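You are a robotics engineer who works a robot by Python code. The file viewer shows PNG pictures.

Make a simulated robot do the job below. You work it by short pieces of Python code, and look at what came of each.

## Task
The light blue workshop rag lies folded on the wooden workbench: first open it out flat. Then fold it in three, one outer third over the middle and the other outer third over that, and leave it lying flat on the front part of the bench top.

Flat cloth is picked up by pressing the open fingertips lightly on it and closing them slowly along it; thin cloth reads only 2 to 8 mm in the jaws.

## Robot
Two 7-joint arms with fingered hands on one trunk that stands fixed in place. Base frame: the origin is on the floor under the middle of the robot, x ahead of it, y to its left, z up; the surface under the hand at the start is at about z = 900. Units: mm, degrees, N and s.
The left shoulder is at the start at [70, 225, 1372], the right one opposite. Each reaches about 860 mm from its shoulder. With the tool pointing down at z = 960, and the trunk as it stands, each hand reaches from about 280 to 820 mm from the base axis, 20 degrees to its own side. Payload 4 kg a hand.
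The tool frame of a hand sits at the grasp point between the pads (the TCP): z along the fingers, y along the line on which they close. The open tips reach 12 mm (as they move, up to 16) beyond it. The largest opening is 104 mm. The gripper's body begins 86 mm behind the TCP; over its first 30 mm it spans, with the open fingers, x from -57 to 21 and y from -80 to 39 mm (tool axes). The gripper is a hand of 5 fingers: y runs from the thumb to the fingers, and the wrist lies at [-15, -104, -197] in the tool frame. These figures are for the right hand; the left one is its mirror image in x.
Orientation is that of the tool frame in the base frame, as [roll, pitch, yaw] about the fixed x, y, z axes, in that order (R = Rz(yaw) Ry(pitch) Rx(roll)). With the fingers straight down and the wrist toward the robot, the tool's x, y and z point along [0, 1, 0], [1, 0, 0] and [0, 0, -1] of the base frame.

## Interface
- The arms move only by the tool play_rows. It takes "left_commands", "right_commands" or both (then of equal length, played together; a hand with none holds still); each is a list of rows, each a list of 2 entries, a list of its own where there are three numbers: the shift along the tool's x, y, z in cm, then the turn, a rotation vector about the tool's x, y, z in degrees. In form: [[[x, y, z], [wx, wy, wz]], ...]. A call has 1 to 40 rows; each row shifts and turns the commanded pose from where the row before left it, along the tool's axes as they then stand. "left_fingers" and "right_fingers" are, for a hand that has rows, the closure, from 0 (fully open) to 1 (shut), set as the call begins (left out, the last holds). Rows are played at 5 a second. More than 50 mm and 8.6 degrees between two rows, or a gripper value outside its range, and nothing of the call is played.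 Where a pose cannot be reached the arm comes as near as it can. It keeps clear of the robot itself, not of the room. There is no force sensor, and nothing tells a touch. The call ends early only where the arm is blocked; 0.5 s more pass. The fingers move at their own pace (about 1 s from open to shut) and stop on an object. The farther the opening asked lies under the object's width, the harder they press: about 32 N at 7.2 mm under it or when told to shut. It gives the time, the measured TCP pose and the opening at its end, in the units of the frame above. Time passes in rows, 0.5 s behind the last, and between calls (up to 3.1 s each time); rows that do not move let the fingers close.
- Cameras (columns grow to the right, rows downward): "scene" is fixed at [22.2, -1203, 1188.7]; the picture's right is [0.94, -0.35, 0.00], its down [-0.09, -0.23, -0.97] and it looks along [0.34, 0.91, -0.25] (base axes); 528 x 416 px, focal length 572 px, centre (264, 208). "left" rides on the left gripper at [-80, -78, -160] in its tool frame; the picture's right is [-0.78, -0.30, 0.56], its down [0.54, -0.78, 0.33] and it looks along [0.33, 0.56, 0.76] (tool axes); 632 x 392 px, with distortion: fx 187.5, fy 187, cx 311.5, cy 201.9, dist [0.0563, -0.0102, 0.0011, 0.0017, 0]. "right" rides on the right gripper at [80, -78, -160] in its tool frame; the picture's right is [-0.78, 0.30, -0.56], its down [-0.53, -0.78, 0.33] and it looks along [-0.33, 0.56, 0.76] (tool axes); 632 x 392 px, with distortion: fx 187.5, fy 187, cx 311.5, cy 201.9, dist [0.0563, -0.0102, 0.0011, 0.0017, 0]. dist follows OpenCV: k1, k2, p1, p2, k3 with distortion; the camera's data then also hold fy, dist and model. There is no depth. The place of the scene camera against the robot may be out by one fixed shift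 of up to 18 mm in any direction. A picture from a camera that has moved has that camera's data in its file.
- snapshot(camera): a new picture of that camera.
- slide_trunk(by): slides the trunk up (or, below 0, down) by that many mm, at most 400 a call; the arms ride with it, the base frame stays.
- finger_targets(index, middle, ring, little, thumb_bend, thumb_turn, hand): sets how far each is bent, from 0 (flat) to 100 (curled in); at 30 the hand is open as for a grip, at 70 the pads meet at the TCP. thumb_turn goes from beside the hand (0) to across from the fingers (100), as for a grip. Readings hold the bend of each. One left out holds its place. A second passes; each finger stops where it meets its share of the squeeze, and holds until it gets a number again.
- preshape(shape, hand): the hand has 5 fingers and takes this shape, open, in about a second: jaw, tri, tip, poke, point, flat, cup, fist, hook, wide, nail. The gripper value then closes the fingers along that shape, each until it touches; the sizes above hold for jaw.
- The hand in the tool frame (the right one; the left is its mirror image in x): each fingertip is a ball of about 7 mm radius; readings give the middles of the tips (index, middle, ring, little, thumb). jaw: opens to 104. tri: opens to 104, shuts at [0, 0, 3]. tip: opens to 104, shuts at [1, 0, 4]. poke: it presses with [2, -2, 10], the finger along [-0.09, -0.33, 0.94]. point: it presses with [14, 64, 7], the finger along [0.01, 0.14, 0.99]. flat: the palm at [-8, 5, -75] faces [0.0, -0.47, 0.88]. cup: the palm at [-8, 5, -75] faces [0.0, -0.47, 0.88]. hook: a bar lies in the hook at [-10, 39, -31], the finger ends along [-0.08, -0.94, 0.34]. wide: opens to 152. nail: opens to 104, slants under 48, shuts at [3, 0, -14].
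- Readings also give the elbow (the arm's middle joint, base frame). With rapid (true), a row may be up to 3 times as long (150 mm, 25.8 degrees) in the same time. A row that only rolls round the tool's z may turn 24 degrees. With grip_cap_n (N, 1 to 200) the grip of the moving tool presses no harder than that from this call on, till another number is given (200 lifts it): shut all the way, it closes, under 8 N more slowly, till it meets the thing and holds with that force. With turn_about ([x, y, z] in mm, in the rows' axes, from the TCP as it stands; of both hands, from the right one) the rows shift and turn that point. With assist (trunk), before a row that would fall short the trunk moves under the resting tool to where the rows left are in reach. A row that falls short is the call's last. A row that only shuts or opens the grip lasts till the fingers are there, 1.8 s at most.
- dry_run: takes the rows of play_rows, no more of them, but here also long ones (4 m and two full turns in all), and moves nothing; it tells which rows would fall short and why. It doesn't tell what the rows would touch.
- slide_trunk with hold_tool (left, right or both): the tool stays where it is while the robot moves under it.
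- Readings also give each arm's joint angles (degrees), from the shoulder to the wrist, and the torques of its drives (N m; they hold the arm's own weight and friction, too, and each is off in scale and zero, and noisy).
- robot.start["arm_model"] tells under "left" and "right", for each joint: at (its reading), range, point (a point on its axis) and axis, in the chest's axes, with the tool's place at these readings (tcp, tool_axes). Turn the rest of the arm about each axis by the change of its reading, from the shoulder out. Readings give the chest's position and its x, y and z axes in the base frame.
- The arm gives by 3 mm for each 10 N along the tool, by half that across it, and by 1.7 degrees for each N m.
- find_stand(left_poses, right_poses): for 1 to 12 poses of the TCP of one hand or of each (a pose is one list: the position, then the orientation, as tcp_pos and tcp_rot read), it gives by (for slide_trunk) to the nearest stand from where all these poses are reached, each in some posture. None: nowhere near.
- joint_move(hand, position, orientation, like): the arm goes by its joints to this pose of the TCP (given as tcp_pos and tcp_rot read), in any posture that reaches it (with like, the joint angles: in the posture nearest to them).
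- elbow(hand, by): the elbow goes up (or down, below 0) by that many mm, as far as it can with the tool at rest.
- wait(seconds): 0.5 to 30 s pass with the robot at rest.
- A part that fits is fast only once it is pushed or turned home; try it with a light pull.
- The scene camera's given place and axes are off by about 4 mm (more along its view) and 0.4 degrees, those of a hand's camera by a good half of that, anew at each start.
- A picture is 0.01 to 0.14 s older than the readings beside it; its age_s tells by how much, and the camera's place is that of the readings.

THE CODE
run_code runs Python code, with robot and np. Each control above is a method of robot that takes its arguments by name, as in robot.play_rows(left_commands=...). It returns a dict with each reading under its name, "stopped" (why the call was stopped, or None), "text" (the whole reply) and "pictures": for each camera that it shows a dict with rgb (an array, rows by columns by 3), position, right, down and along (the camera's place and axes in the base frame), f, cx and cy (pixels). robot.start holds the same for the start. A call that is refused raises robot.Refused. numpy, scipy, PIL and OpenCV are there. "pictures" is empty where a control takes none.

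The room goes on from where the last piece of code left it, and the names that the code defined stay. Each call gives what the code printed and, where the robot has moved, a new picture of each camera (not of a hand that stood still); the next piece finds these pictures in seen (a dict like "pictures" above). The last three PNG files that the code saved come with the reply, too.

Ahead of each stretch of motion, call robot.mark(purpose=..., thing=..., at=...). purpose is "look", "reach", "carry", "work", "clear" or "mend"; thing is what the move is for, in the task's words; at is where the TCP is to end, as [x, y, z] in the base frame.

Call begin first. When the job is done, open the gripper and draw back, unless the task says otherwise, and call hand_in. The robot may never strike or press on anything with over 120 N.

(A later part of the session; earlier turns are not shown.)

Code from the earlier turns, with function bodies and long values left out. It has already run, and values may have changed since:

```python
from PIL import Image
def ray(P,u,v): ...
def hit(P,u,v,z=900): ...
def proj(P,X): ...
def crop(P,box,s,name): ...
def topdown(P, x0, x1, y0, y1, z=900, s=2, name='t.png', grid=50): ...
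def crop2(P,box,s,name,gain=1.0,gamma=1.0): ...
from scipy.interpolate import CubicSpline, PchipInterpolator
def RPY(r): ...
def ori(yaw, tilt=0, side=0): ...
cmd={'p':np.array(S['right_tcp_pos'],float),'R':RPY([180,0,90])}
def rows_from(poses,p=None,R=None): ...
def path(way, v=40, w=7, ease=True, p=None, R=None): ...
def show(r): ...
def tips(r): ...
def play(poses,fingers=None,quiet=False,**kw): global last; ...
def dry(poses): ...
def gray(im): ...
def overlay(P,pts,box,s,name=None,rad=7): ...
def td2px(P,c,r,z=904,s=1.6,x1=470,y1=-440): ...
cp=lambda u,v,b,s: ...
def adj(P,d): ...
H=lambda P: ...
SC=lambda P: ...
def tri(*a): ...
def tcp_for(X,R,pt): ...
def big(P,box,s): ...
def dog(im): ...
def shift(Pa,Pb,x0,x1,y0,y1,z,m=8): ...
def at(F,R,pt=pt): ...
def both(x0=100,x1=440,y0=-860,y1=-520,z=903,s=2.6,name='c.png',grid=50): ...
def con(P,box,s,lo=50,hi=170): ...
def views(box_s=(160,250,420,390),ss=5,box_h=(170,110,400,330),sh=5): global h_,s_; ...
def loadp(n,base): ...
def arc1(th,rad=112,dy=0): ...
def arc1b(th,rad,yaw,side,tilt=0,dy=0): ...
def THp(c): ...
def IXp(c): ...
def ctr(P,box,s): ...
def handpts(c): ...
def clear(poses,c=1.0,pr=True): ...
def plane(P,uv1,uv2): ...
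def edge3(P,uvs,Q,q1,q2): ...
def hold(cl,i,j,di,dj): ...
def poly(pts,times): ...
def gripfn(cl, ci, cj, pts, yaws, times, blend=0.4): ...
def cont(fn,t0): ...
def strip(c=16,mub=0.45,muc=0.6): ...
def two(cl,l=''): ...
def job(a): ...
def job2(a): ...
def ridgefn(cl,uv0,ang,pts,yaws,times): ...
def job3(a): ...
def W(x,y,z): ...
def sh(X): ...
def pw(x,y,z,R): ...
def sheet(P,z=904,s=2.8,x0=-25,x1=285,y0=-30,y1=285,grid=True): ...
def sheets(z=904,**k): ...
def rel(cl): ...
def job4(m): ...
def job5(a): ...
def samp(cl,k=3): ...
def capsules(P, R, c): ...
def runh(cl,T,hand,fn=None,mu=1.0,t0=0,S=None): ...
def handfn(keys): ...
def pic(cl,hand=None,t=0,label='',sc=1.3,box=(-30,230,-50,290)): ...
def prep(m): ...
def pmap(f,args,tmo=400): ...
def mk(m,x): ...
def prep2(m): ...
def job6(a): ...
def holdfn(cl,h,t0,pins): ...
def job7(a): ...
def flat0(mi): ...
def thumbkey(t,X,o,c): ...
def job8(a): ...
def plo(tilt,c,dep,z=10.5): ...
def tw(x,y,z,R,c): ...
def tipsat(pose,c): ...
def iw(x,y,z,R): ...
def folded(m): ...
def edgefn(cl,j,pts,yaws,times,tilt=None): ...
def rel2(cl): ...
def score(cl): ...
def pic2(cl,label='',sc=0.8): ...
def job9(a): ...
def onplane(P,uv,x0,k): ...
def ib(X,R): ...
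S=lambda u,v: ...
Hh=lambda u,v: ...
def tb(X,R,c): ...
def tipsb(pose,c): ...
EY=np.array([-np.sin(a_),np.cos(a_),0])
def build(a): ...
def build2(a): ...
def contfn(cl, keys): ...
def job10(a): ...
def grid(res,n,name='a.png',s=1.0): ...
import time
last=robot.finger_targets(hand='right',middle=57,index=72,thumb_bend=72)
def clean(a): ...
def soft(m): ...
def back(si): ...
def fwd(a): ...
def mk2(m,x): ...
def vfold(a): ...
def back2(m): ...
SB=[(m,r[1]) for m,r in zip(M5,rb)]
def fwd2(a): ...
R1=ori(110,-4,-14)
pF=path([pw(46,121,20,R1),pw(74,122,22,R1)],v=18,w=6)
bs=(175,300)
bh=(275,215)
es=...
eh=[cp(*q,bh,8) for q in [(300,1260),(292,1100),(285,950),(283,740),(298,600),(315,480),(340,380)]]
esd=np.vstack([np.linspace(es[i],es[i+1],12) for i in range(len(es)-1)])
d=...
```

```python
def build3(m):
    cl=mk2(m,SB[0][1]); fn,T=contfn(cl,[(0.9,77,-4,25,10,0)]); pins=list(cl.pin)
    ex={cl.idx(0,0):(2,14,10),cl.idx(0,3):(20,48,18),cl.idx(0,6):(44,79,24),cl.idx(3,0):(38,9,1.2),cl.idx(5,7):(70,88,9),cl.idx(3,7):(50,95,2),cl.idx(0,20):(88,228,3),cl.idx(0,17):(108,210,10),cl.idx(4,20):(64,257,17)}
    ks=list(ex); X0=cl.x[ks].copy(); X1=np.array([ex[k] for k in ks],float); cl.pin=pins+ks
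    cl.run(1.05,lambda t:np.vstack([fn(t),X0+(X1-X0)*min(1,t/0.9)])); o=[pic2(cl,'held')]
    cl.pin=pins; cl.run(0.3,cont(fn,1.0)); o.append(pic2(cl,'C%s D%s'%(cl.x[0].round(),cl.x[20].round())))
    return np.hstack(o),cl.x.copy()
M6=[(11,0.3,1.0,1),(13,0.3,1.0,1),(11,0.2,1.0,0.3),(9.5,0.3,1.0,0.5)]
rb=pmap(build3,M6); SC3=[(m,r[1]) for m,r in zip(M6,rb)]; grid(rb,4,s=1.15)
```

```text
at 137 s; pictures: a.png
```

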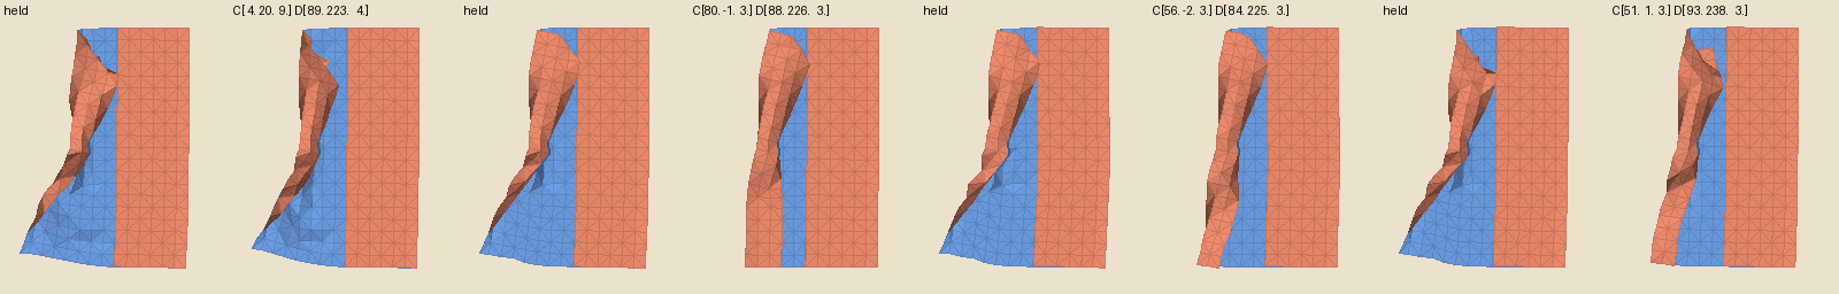

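```python
def job11(a):
    si,name,keys=a
    m,x=SC3[si]; cl=mk2(m,x); fn,T=contfn(cl,keys); o=[]; t=0
    for k in keys:
        cl.run(k[0]-t,cont(fn,t)); t=k[0]; o.append(pic2(cl,'%s D%s'%(name,cl.x[20,:2].round().astype(int)),0.6))
    cl.run(0.2,cont(fn,t)); cl.pin=None; cl.run(0.5); sc=score(cl)
    o.append(pic2(cl,'C%s D%s z%.0f'%(cl.x[0,:2].round().astype(int),cl.x[20,:2].round().astype(int),sc['z']),0.6))
    return np.hstack(o),sc,cl.x.copy()
S3={'26':[(0.3,100,0,25,0,0),(0.6,130,2,27,-5,0),(1.0,160,4,24,-10,0)],
'36':[(0.3,100,0,28,0,0),(0.6,130,2,38,-5,0),(1.0,160,4,26,-10,0)],
'48':[(0.3,100,0,32,0,0),(0.6,125,2,50,-5,0),(1.0,160,4,28,-10,0)],
'y+':[(0.3,100,4,27,0,0),(0.6,128,18,34,-10,0),(1.0,160,4,26,-10,0)]}
t0=time.time()
rf=pmap(job11,[(si,k,v) for k,v in S3.items() for si in (0,1,2)],tmo=600); grid(rf,3,s=1.05); print(time.time()-t0)
```

```text
88.96425724029541
at 137 s; pictures: a.png
```

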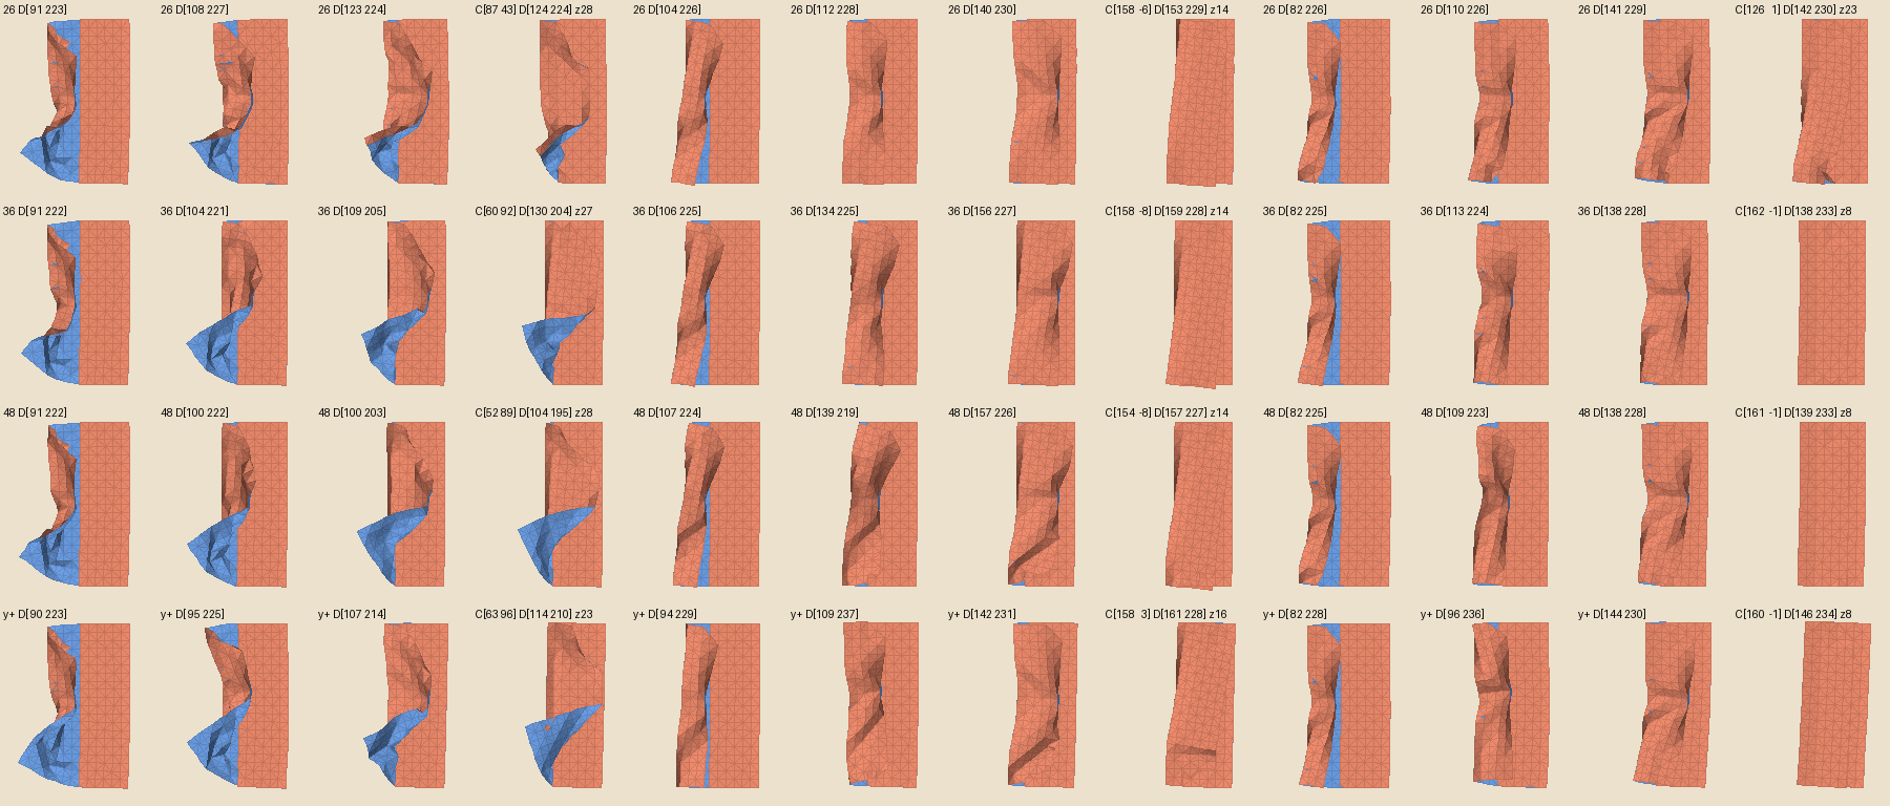

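```python
pG=path([pw(99,123,25,R1)],v=16,w=6,ease=False)
d=robot.dry_run(right_commands=rows_from(pG)); assert 'every row is in reach' in d['text']; clear(pG); print(len(pG))
robot.mark(purpose="work", thing="light blue workshop rag", at=[float(v) for v in pG[-1][0]])
play(pG); print(np.round([sh(t) for t in tips(last)],1))
views(box_s=(130,270,420,416),ss=5,box_h=(130,70,470,390),sh=4)
sheets(906)
```

```text
{}
2
t 138.3 stopped None tcp [193.5, -712.8, 930.7] [-175.9, 13.7, 111.0] w 0.2 cmd [ 192.2 -713.6  931.1]
  joints [-43.7, 43.7, 53.2, 71.4, 91.9, -60.2, -87.8] elbow [-79.5, -464.0, 1200.0] chest [0.4, 0.1, 1372.4]
  torq [-2.45, 12.58, 6.51, 3.12, 0.72, 0.21, -0.22] bend [69.0, 56.0, 56.0, 56.0, 73.0, 100.0]
  tips(base) [[199.4, -706.2, 924.1], [221.4, -714.8, 927.1], [227.7, -728.7, 935.5], [234.8, -739.3, 950.6], [188.6, -717.0, 928.7]]
[[107.4 128.3  22.1]
 [129.  118.8  25.1]
 [134.8 104.7  33.5]
 [141.5  93.9  48.6]
 [ 96.2 117.9  26.7]]
at 139 s; pictures: scene, right, a.png, b.png, c.png
```

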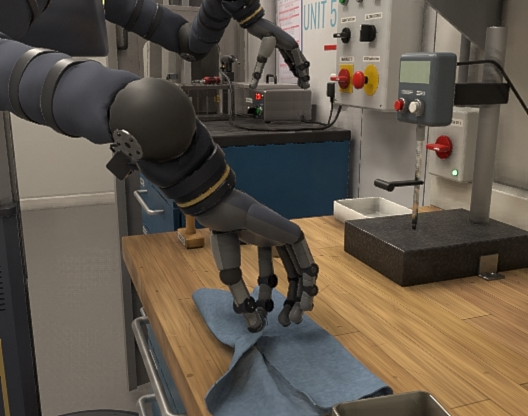

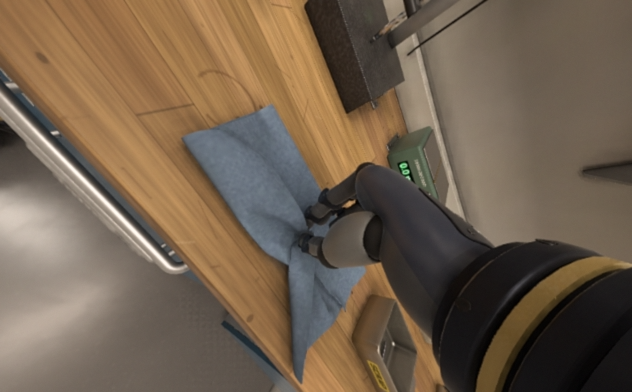

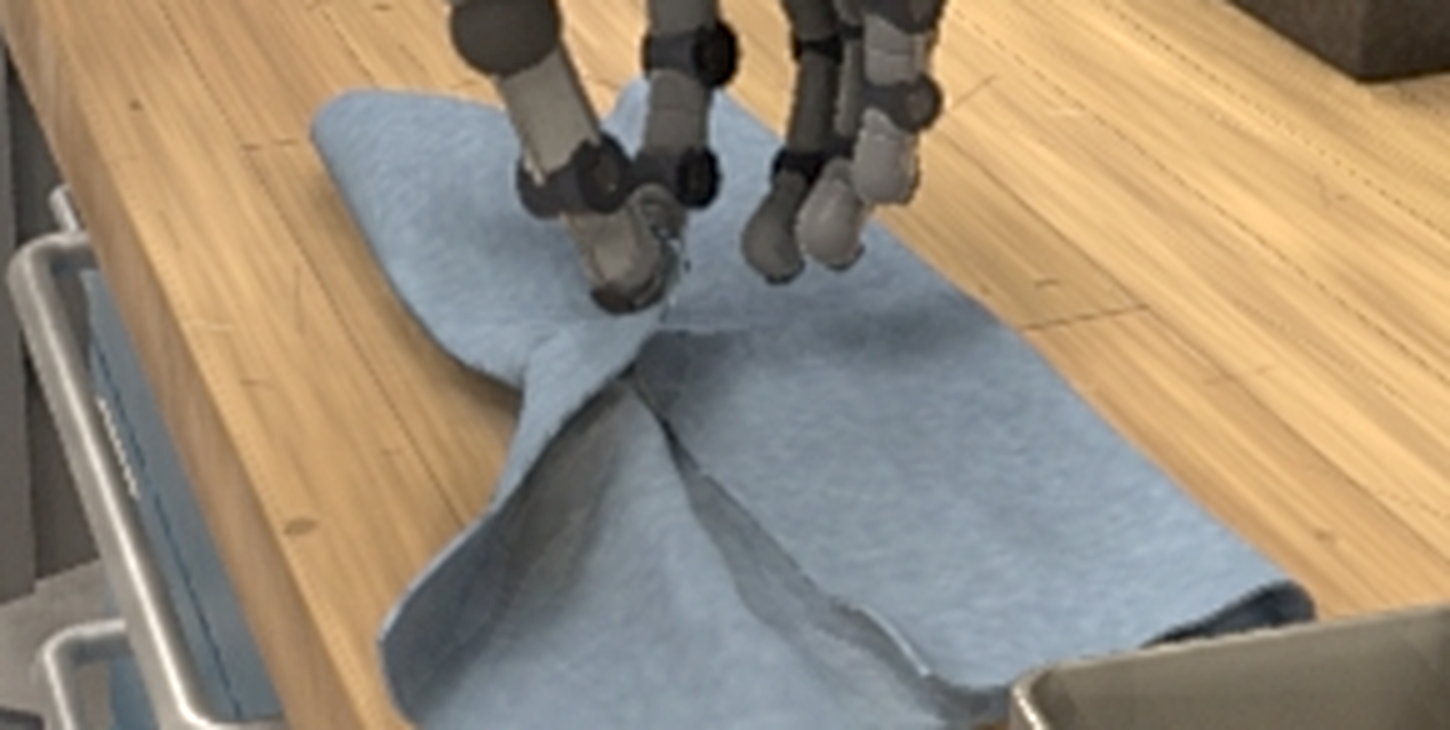

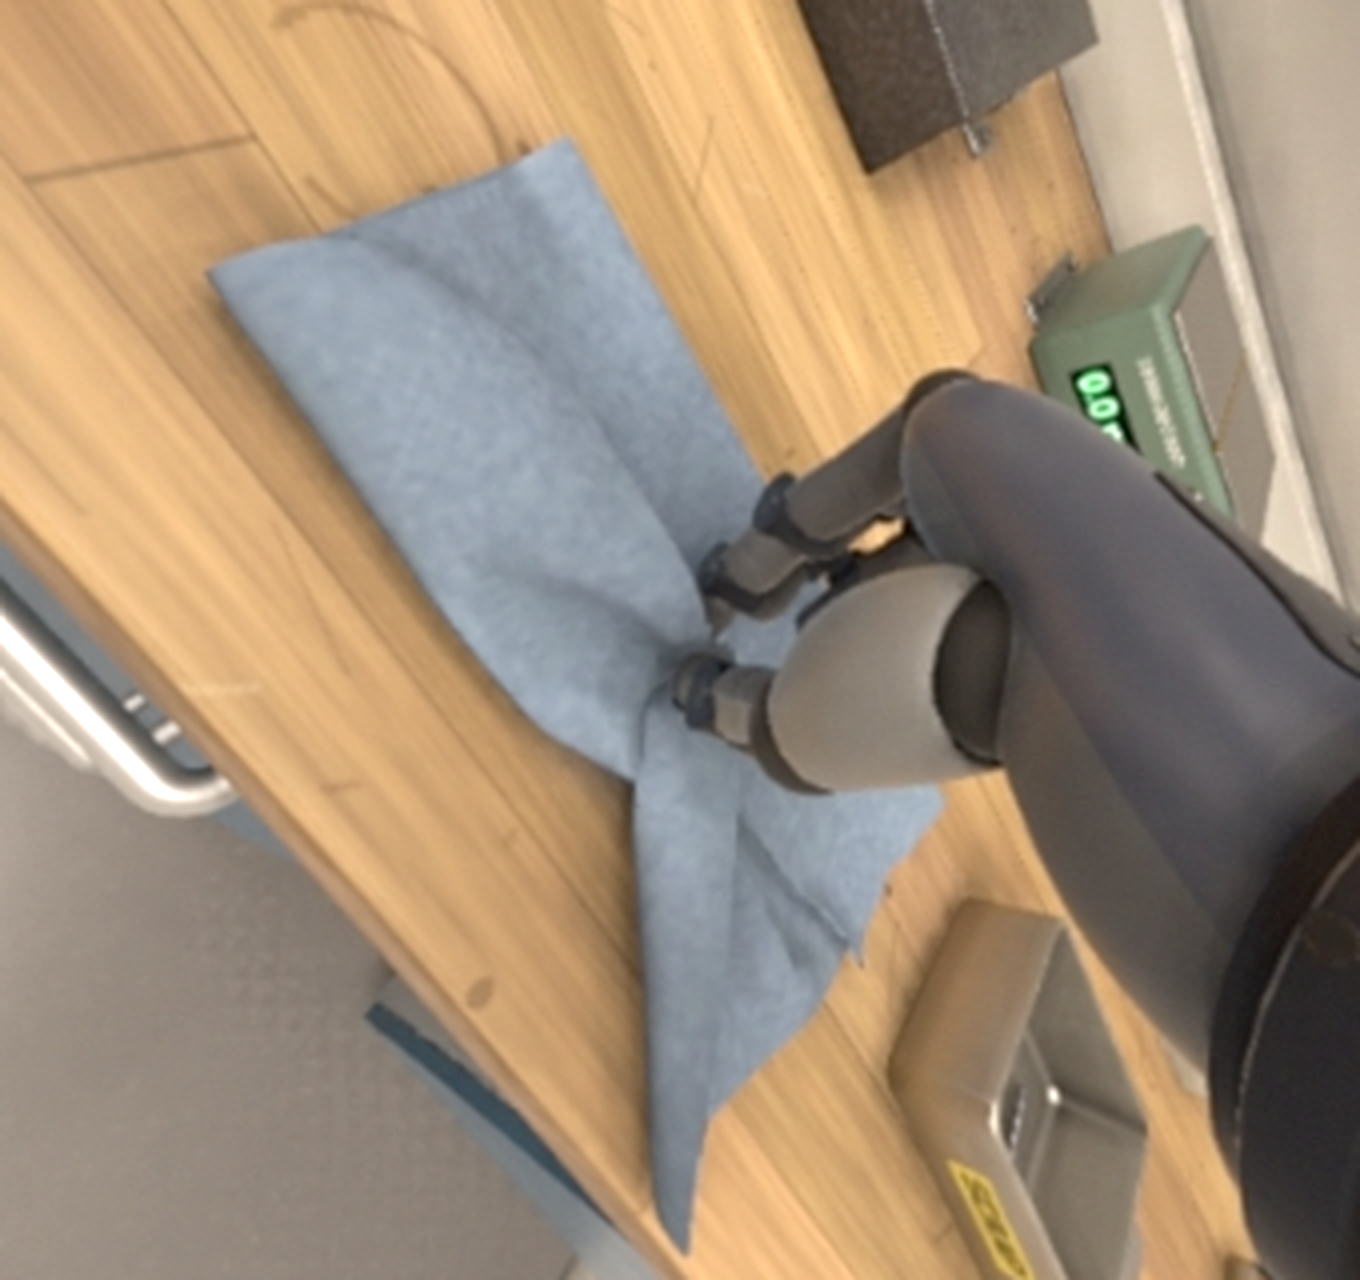

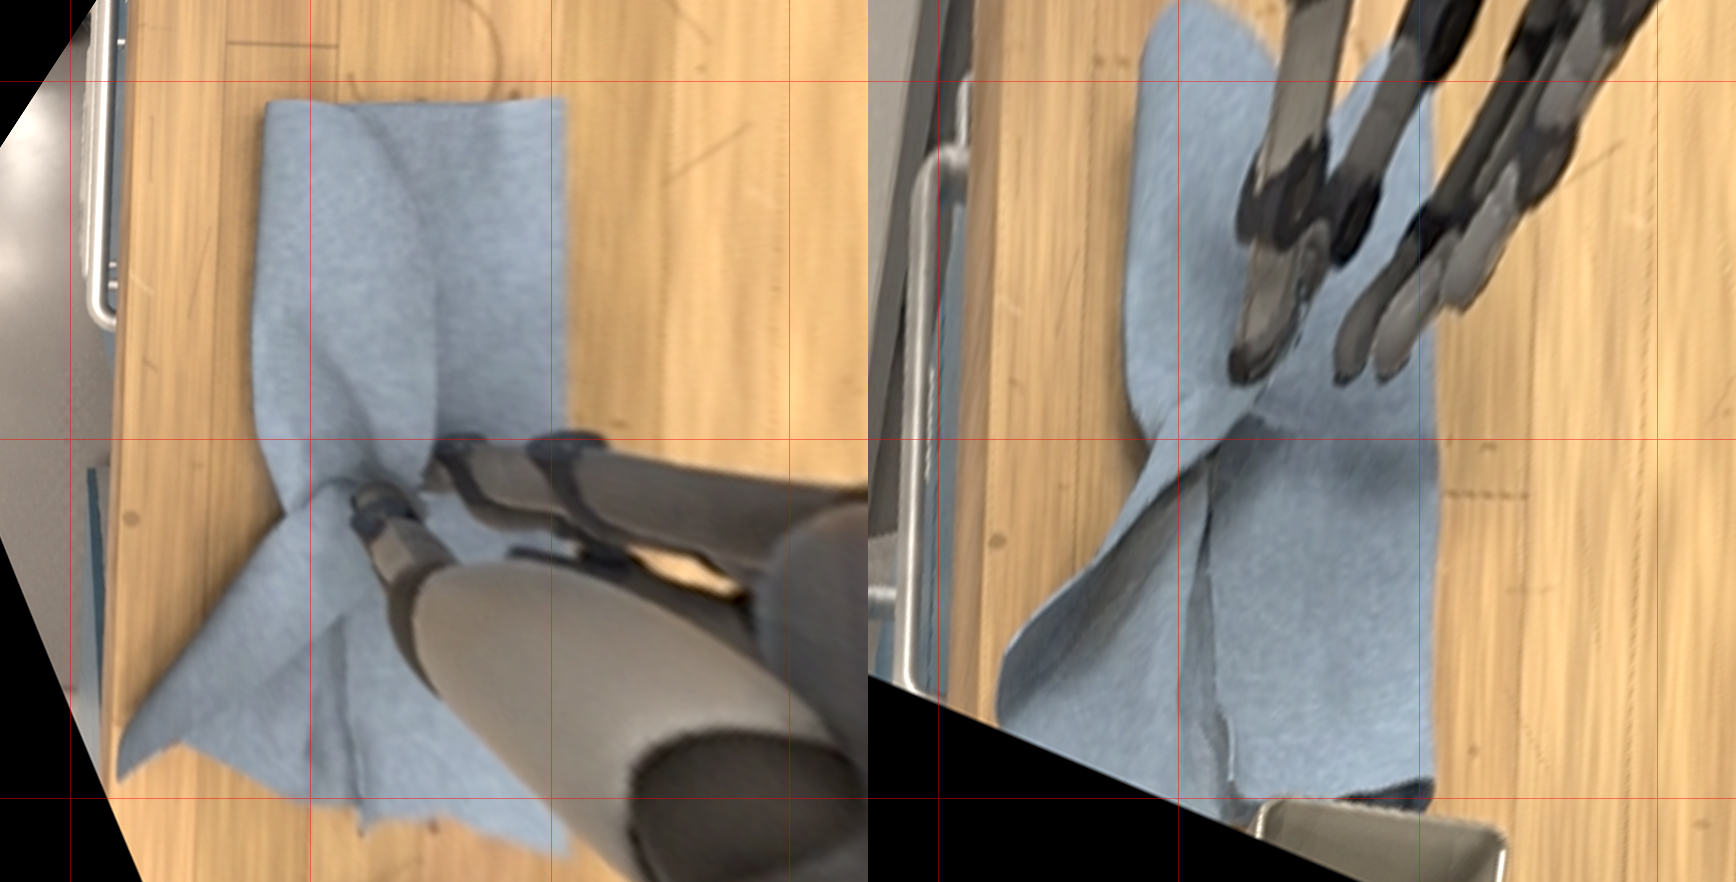

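```python
Image.fromarray(con(h_,(270,230,380,392),8,60,170)).save('b.png')
Image.fromarray(con(s_,(185,300,330,416),9,30,160)).save('c.png')
Image.fromarray(con(h_,(175,95,315,235),8,70,165)).save('a.png')
```

```text
at 139 s; pictures: b.png, c.png, a.png
```

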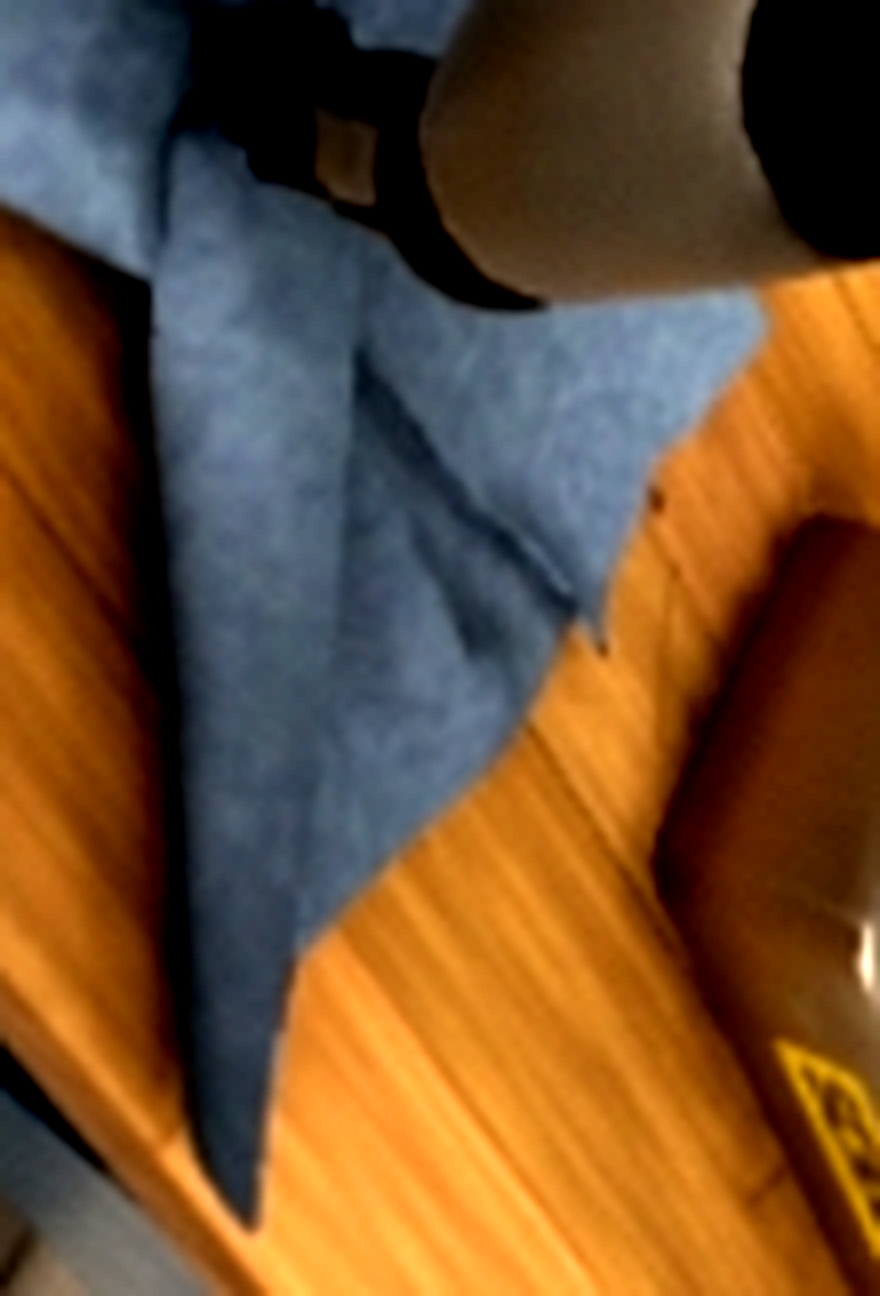

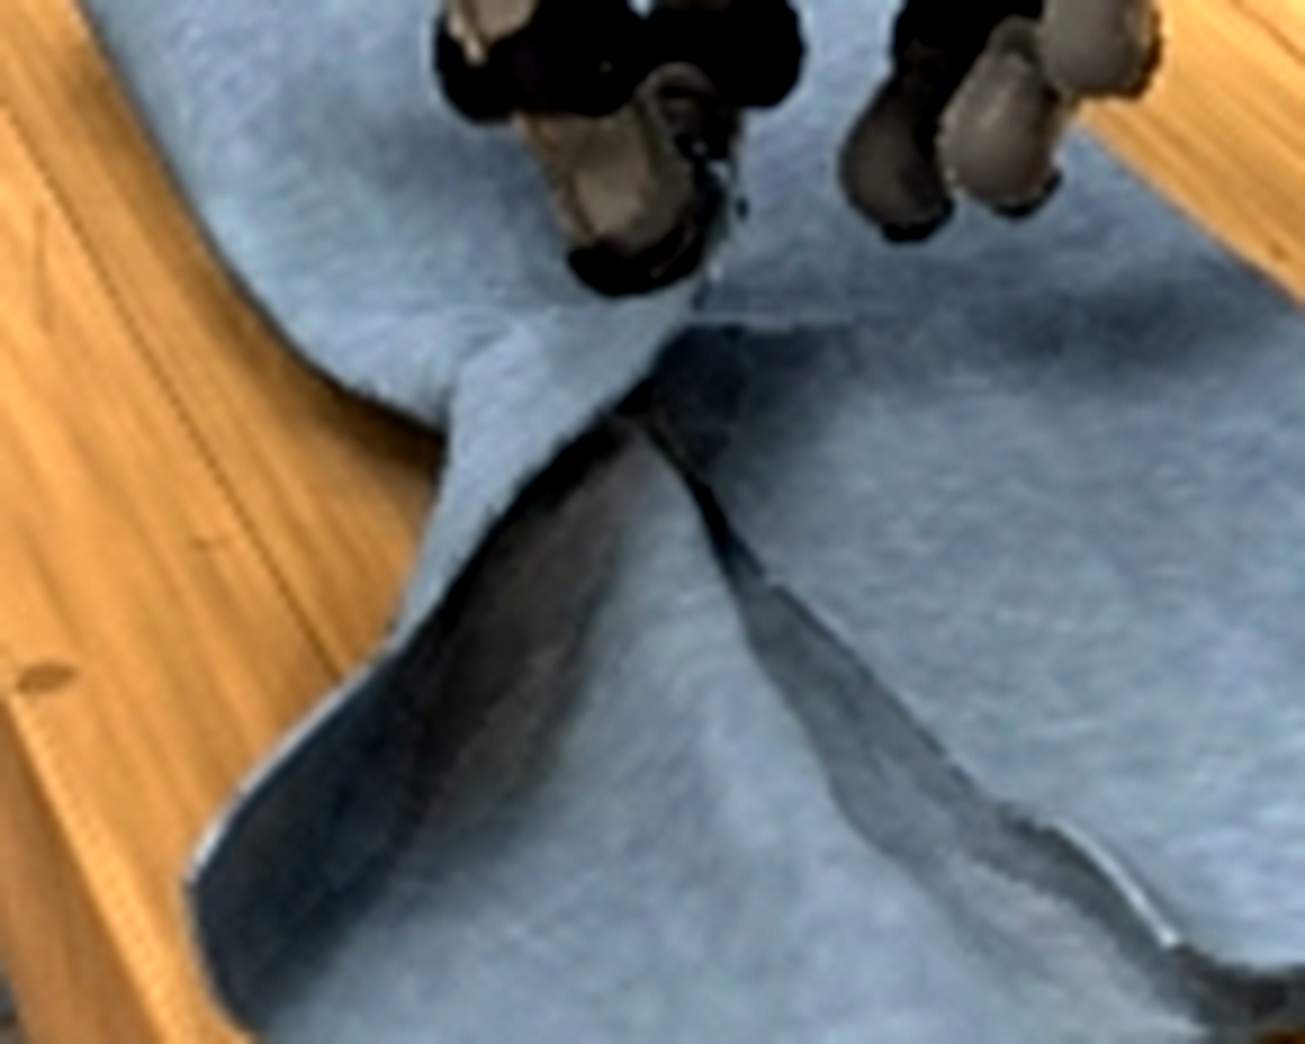

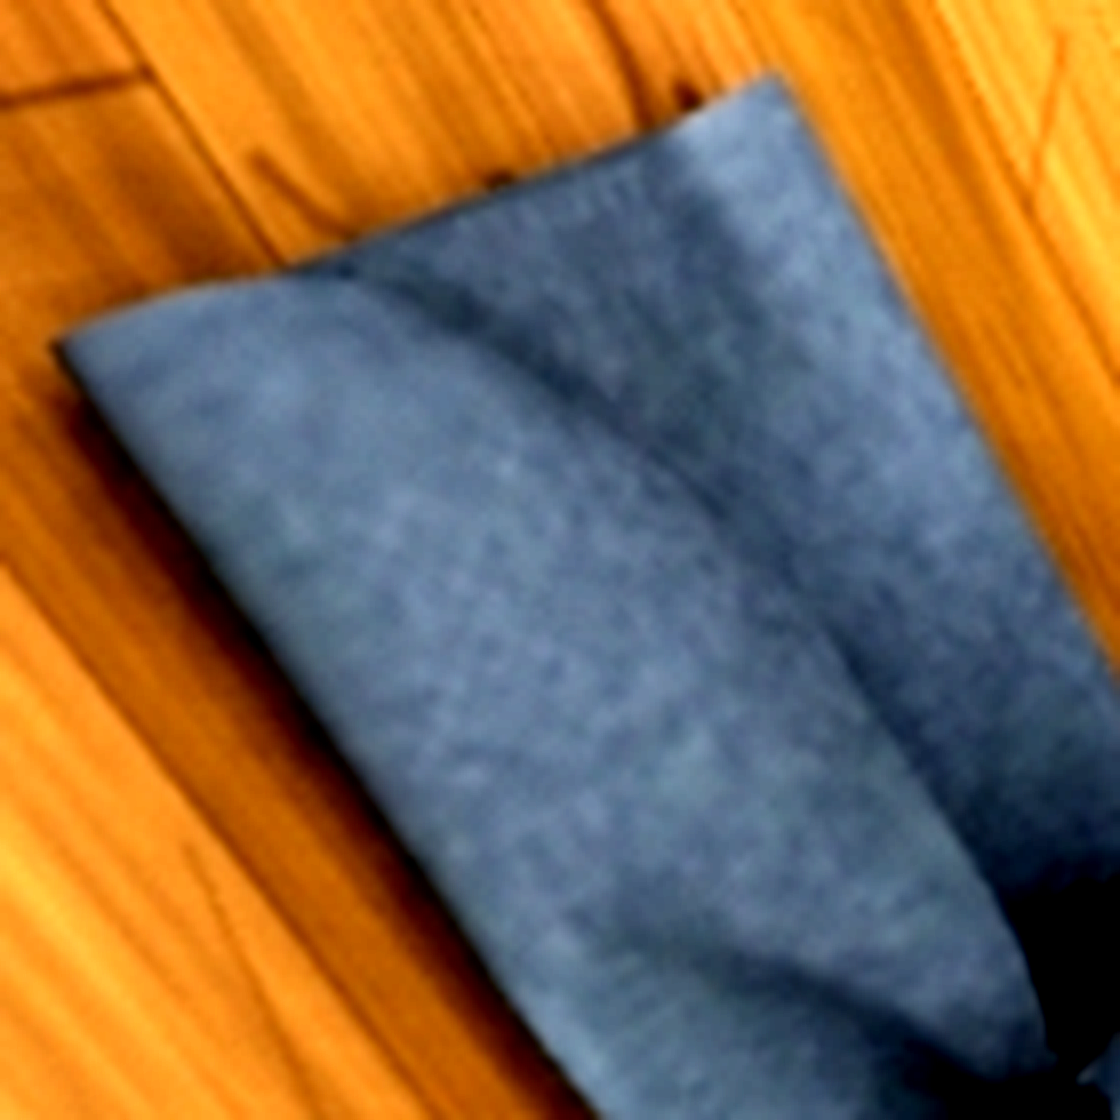

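```python
bs=(185,300); bh=(270,230)
X,e=tri((s_,cp(190,880,bs,9)),(h_,cp(252,1225,bh,8))); print('C',sh(X).round(1),e)
es=[cp(*q,bs,9) for q in [(190,880),(250,790),(330,700),(395,640),(480,530),(560,445),(650,370),(700,290),(725,200)]]
eh=[cp(*q,bh,8) for q in [(252,1225),(275,1060),(295,950),(320,750),(345,500),(358,350),(365,250)]]
esd=np.vstack([np.linspace(es[i],es[i+1],12) for i in range(len(es)-1)])
for q in eh:
    b=min([tri((s_,u),(h_,q)) for u in esd],key=lambda r:r[1][0]+r[1][1]); print(sh(b[0]).round(),b[1])
for q in [(150,280),(170,600),(190,1000),(205,1170),(300,950),(420,830),(520,725),(570,625),(603,645)]:
    print(q,sh(hit(h_,*cp(*q,bh,8),z=906)).round())
for q in [(60,340),(200,290),(350,280),(520,370),(700,500),(850,680),(1000,900)]:
    print(q,[sh(hit(h_,*cp(*q,(175,95),8),z=z)).round().tolist() for z in (908,916,924)])
for q in [(312,130),(360,90),(430,92),(500,105)]:
    o,d=ray(s_,*cp(*q,(130,270),5)); print(q,[sh(o+d*((W(88,y,0)-o)@EY)/(d@EY)).round().tolist() for y in (246,235)])
```

```text
C [16.  26.8 20.5] [0.5, 0.5]
[16. 27. 20.] [0.5, 0.5]
[27. 38. 23.] [0.0, 0.0]
[35. 44. 24.] [0.2, 0.2]
[50. 57. 26.] [0.0, 0.0]
[70. 75. 28.] [0.2, 0.2]
[84. 86. 28.] [0.1, 0.1]
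[92. 94. 29.] [0.0, 0.0]
(150, 280) [ 78. 102.   4.]
(170, 600) [55. 70.  4.]
(190, 1000) [28. 34.  4.]
(205, 1170) [17. 18.  4.]
(300, 950) [40. 20.  4.]
(420, 830) [62.  9.  4.]
(520, 725) [84. -1.  4.]
(570, 625) [101.  -2.   4.]
(603, 645) [104. -12.   4.]
(60, 340) [[70.0, 248.0, 6.0], [67.0, 246.0, 14.0], [63.0, 244.0, 22.0]]
(200, 290) [[85.0, 248.0, 6.0], [81.0, 246.0, 14.0], [76.0, 244.0, 22.0]]
(350, 280) [[100.0, 245.0, 6.0], [95.0, 243.0, 14.0], [90.0, 241.0, 22.0]]
(520, 370) [[111.0, 230.0, 6.0], [106.0, 229.0, 14.0], [100.0, 228.0, 22.0]]
(700, 500) [[123.0, 207.0, 6.0], [117.0, 208.0, 14.0], [111.0, 208.0, 22.0]]
(850, 680) [[128.0, 178.0, 6.0], [122.0, 179.0, 14.0], [116.0, 181.0, 22.0]]
(1000, 900) [[130.0, 139.0, 6.0], [123.0, 142.0, 14.0], [117.0, 146.0, 22.0]]
(312, 130) [[68.0, 246.0, 14.0], [65.0, 235.0, 18.0]]
(360, 90) [[80.0, 246.0, 22.0], [76.0, 235.0, 26.0]]
(430, 92) [[97.0, 246.0, 19.0], [93.0, 235.0, 23.0]]
(500, 105) [[114.0, 246.0, 12.0], [111.0, 235.0, 17.0]]
at 139 s; pictures: none, as the robot has not moved
```

```python
def build4(m):
    cl=mk2(m,SB[0][1]); fn,T=contfn(cl,[(0.9,77,-4,25,10,0),(1.3,101,-4,28,10,0)]); pins=list(cl.pin)
    ex={cl.idx(0,0):[(2,14,10),(16,27,20)],cl.idx(0,3):[(20,48,18),(45,53,25)],cl.idx(0,6):[(44,79,24),(75,78,28)],cl.idx(3,0):[(38,9,1.2),(41,20,1.2)],
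        cl.idx(6,6):[(80,78,7),(88,80,14)],cl.idx(3,6):[(45,82,2),(66,80,2)],cl.idx(0,20):[(88,228,3),(92,226,3)],cl.idx(0,17):[(108,210,10),(120,205,9)],cl.idx(4,20):[(64,257,17),(88,255,21)]}
    ks=list(ex); f=PchipInterpolator([0,0.9,1.3],np.array([cl.x[ks].copy(),[ex[k][0] for k in ks],[ex[k][1] for k in ks]],float)); cl.pin=pins+ks
    cl.run(1.45,lambda t:np.vstack([fn(t),f(min(t,1.3))])); o=[pic2(cl,'held')]
    cl.pin=pins; cl.run(0.3,cont(fn,1.4)); o.append(pic2(cl,'C%s D%s'%(cl.x[0].round(),cl.x[20].round())))
    return np.hstack(o),cl.x.copy()
M7=[(11,0.3,1.0,1),(13,0.3,1.0,1),(11,0.22,1.0,0.4),(12,0.35,0.8,0.5)]
rb=pmap(build4,M7); SC4=[(m,r[1]) for m,r in zip(M7,rb)]; grid(rb,4,s=1.15)
```

```text
at 139 s; pictures: a.png
```

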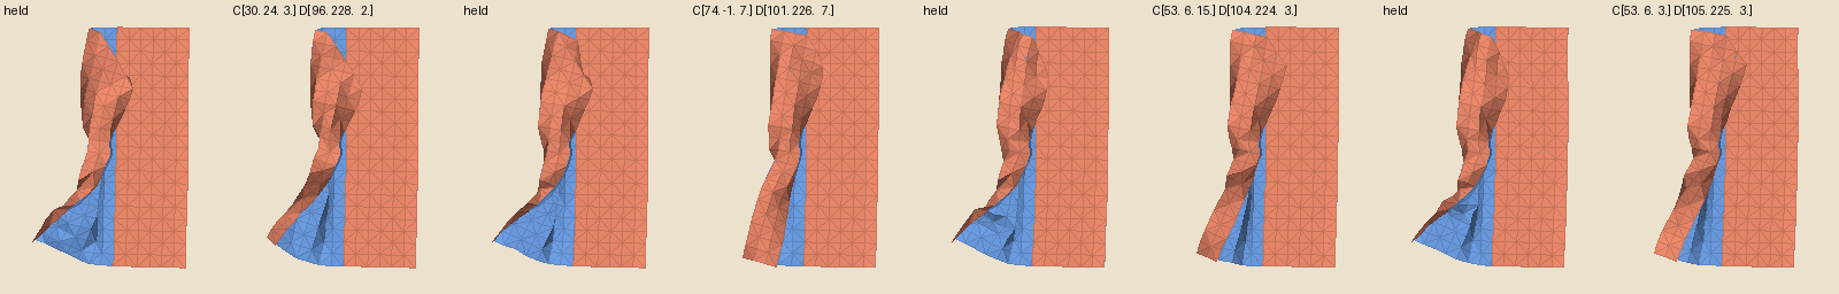

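```python
R2=ori(62,0,-16)
pH=path([pw(98,122,48,R1),pw(70,90,60,ori(88,-2,-15)),pw(33,42,52,R2)],v=32,w=8)
d=robot.dry_run(right_commands=rows_from(pH)); print(len(pH),d['text'][:300]); clear(pH,0.68)
# the later carry
for yw in (70,80,90):
    pp=path([pw(28,38,16,R2),pw(90,18,45,ori((62+yw)/2,0,-17)),pw(160,16,22,ori(yw,0,-18))],v=25,w=7,p=pH[-1][0],R=pH[-1][1])
    d=robot.dry_run(right_commands=rows_from(pH+pp)); print(yw,len(pp),d['text'][:60]); clear(pp,0.68)
```

```text
9 every row is in reach
right fingertips at the last pose, as now bent (base frame): [[137.0, -795.0, 953.0], [144.0, -817.0, 957.0], [138.0, -831.0, 966.0], [135.0, -842.0, 981.0], [122.0, -794.0, 956.0]]
{}
70 9 every row is in reach
right fingertips at the last pose, as 
{'tray': (14, (-43, 24.139999999999997, -13))}
80 9 every row is in reach
right fingertips at the last pose, as 
{'tray': (16, (-43, 24.139999999999997, -13))}
90 9 every row is in reach
right fingertips at the last pose, as 
{'tray': (19, (-43, 24.139999999999997, -13))}
at 139 s; pictures: scene
```

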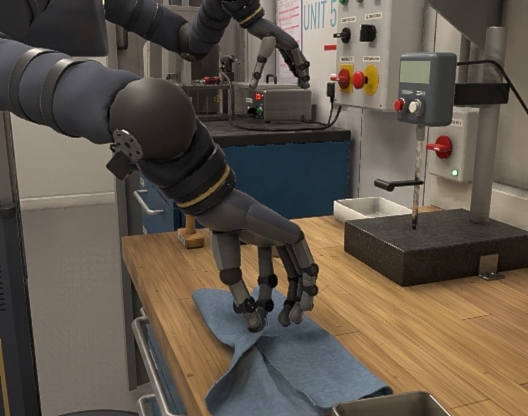

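```python
robot.mark(purpose="mend", thing="light blue workshop rag", at=[float(v) for v in pH[-1][0]])
play([(cmd['p'],cmd['R'])]+pH,fingers=0.7); print(np.round([sh(t) for t in tips(last)],1))
views(box_s=(130,270,420,416),ss=5,box_h=(150,60,470,340),sh=4)
sheets(906)
```

```text
t 141.6 stopped None tcp [128.3, -794.6, 958.7] [-179.8, 16.0, 62.1] w 32.3 cmd [ 127.5 -797.   958.2]
  joints [-48.6, 39.8, 60.3, 74.7, 67.0, -42.7, -35.7] elbow [-105.0, -451.7, 1203.1] chest [0.0, 0.3, 1373.1]
  torq [-4.91, 12.06, 6.99, 3.76, 0.26, 0.61, -0.21] bend [58.0, 58.0, 58.0, 58.0, 57.0, 100.0]
  tips(base) [[151.3, -801.6, 953.1], [142.5, -815.4, 957.7], [135.7, -829.6, 966.4], [132.6, -840.6, 981.8], [106.5, -784.3, 956.3]]
[[55.6 34.8 51.1]
 [46.4 21.3 55.7]
 [39.   7.4 64.4]
 [35.5 -3.5 79.8]
 [11.5 53.8 54.3]]
at 142 s; pictures: scene, right, a.png, b.png, c.png
```

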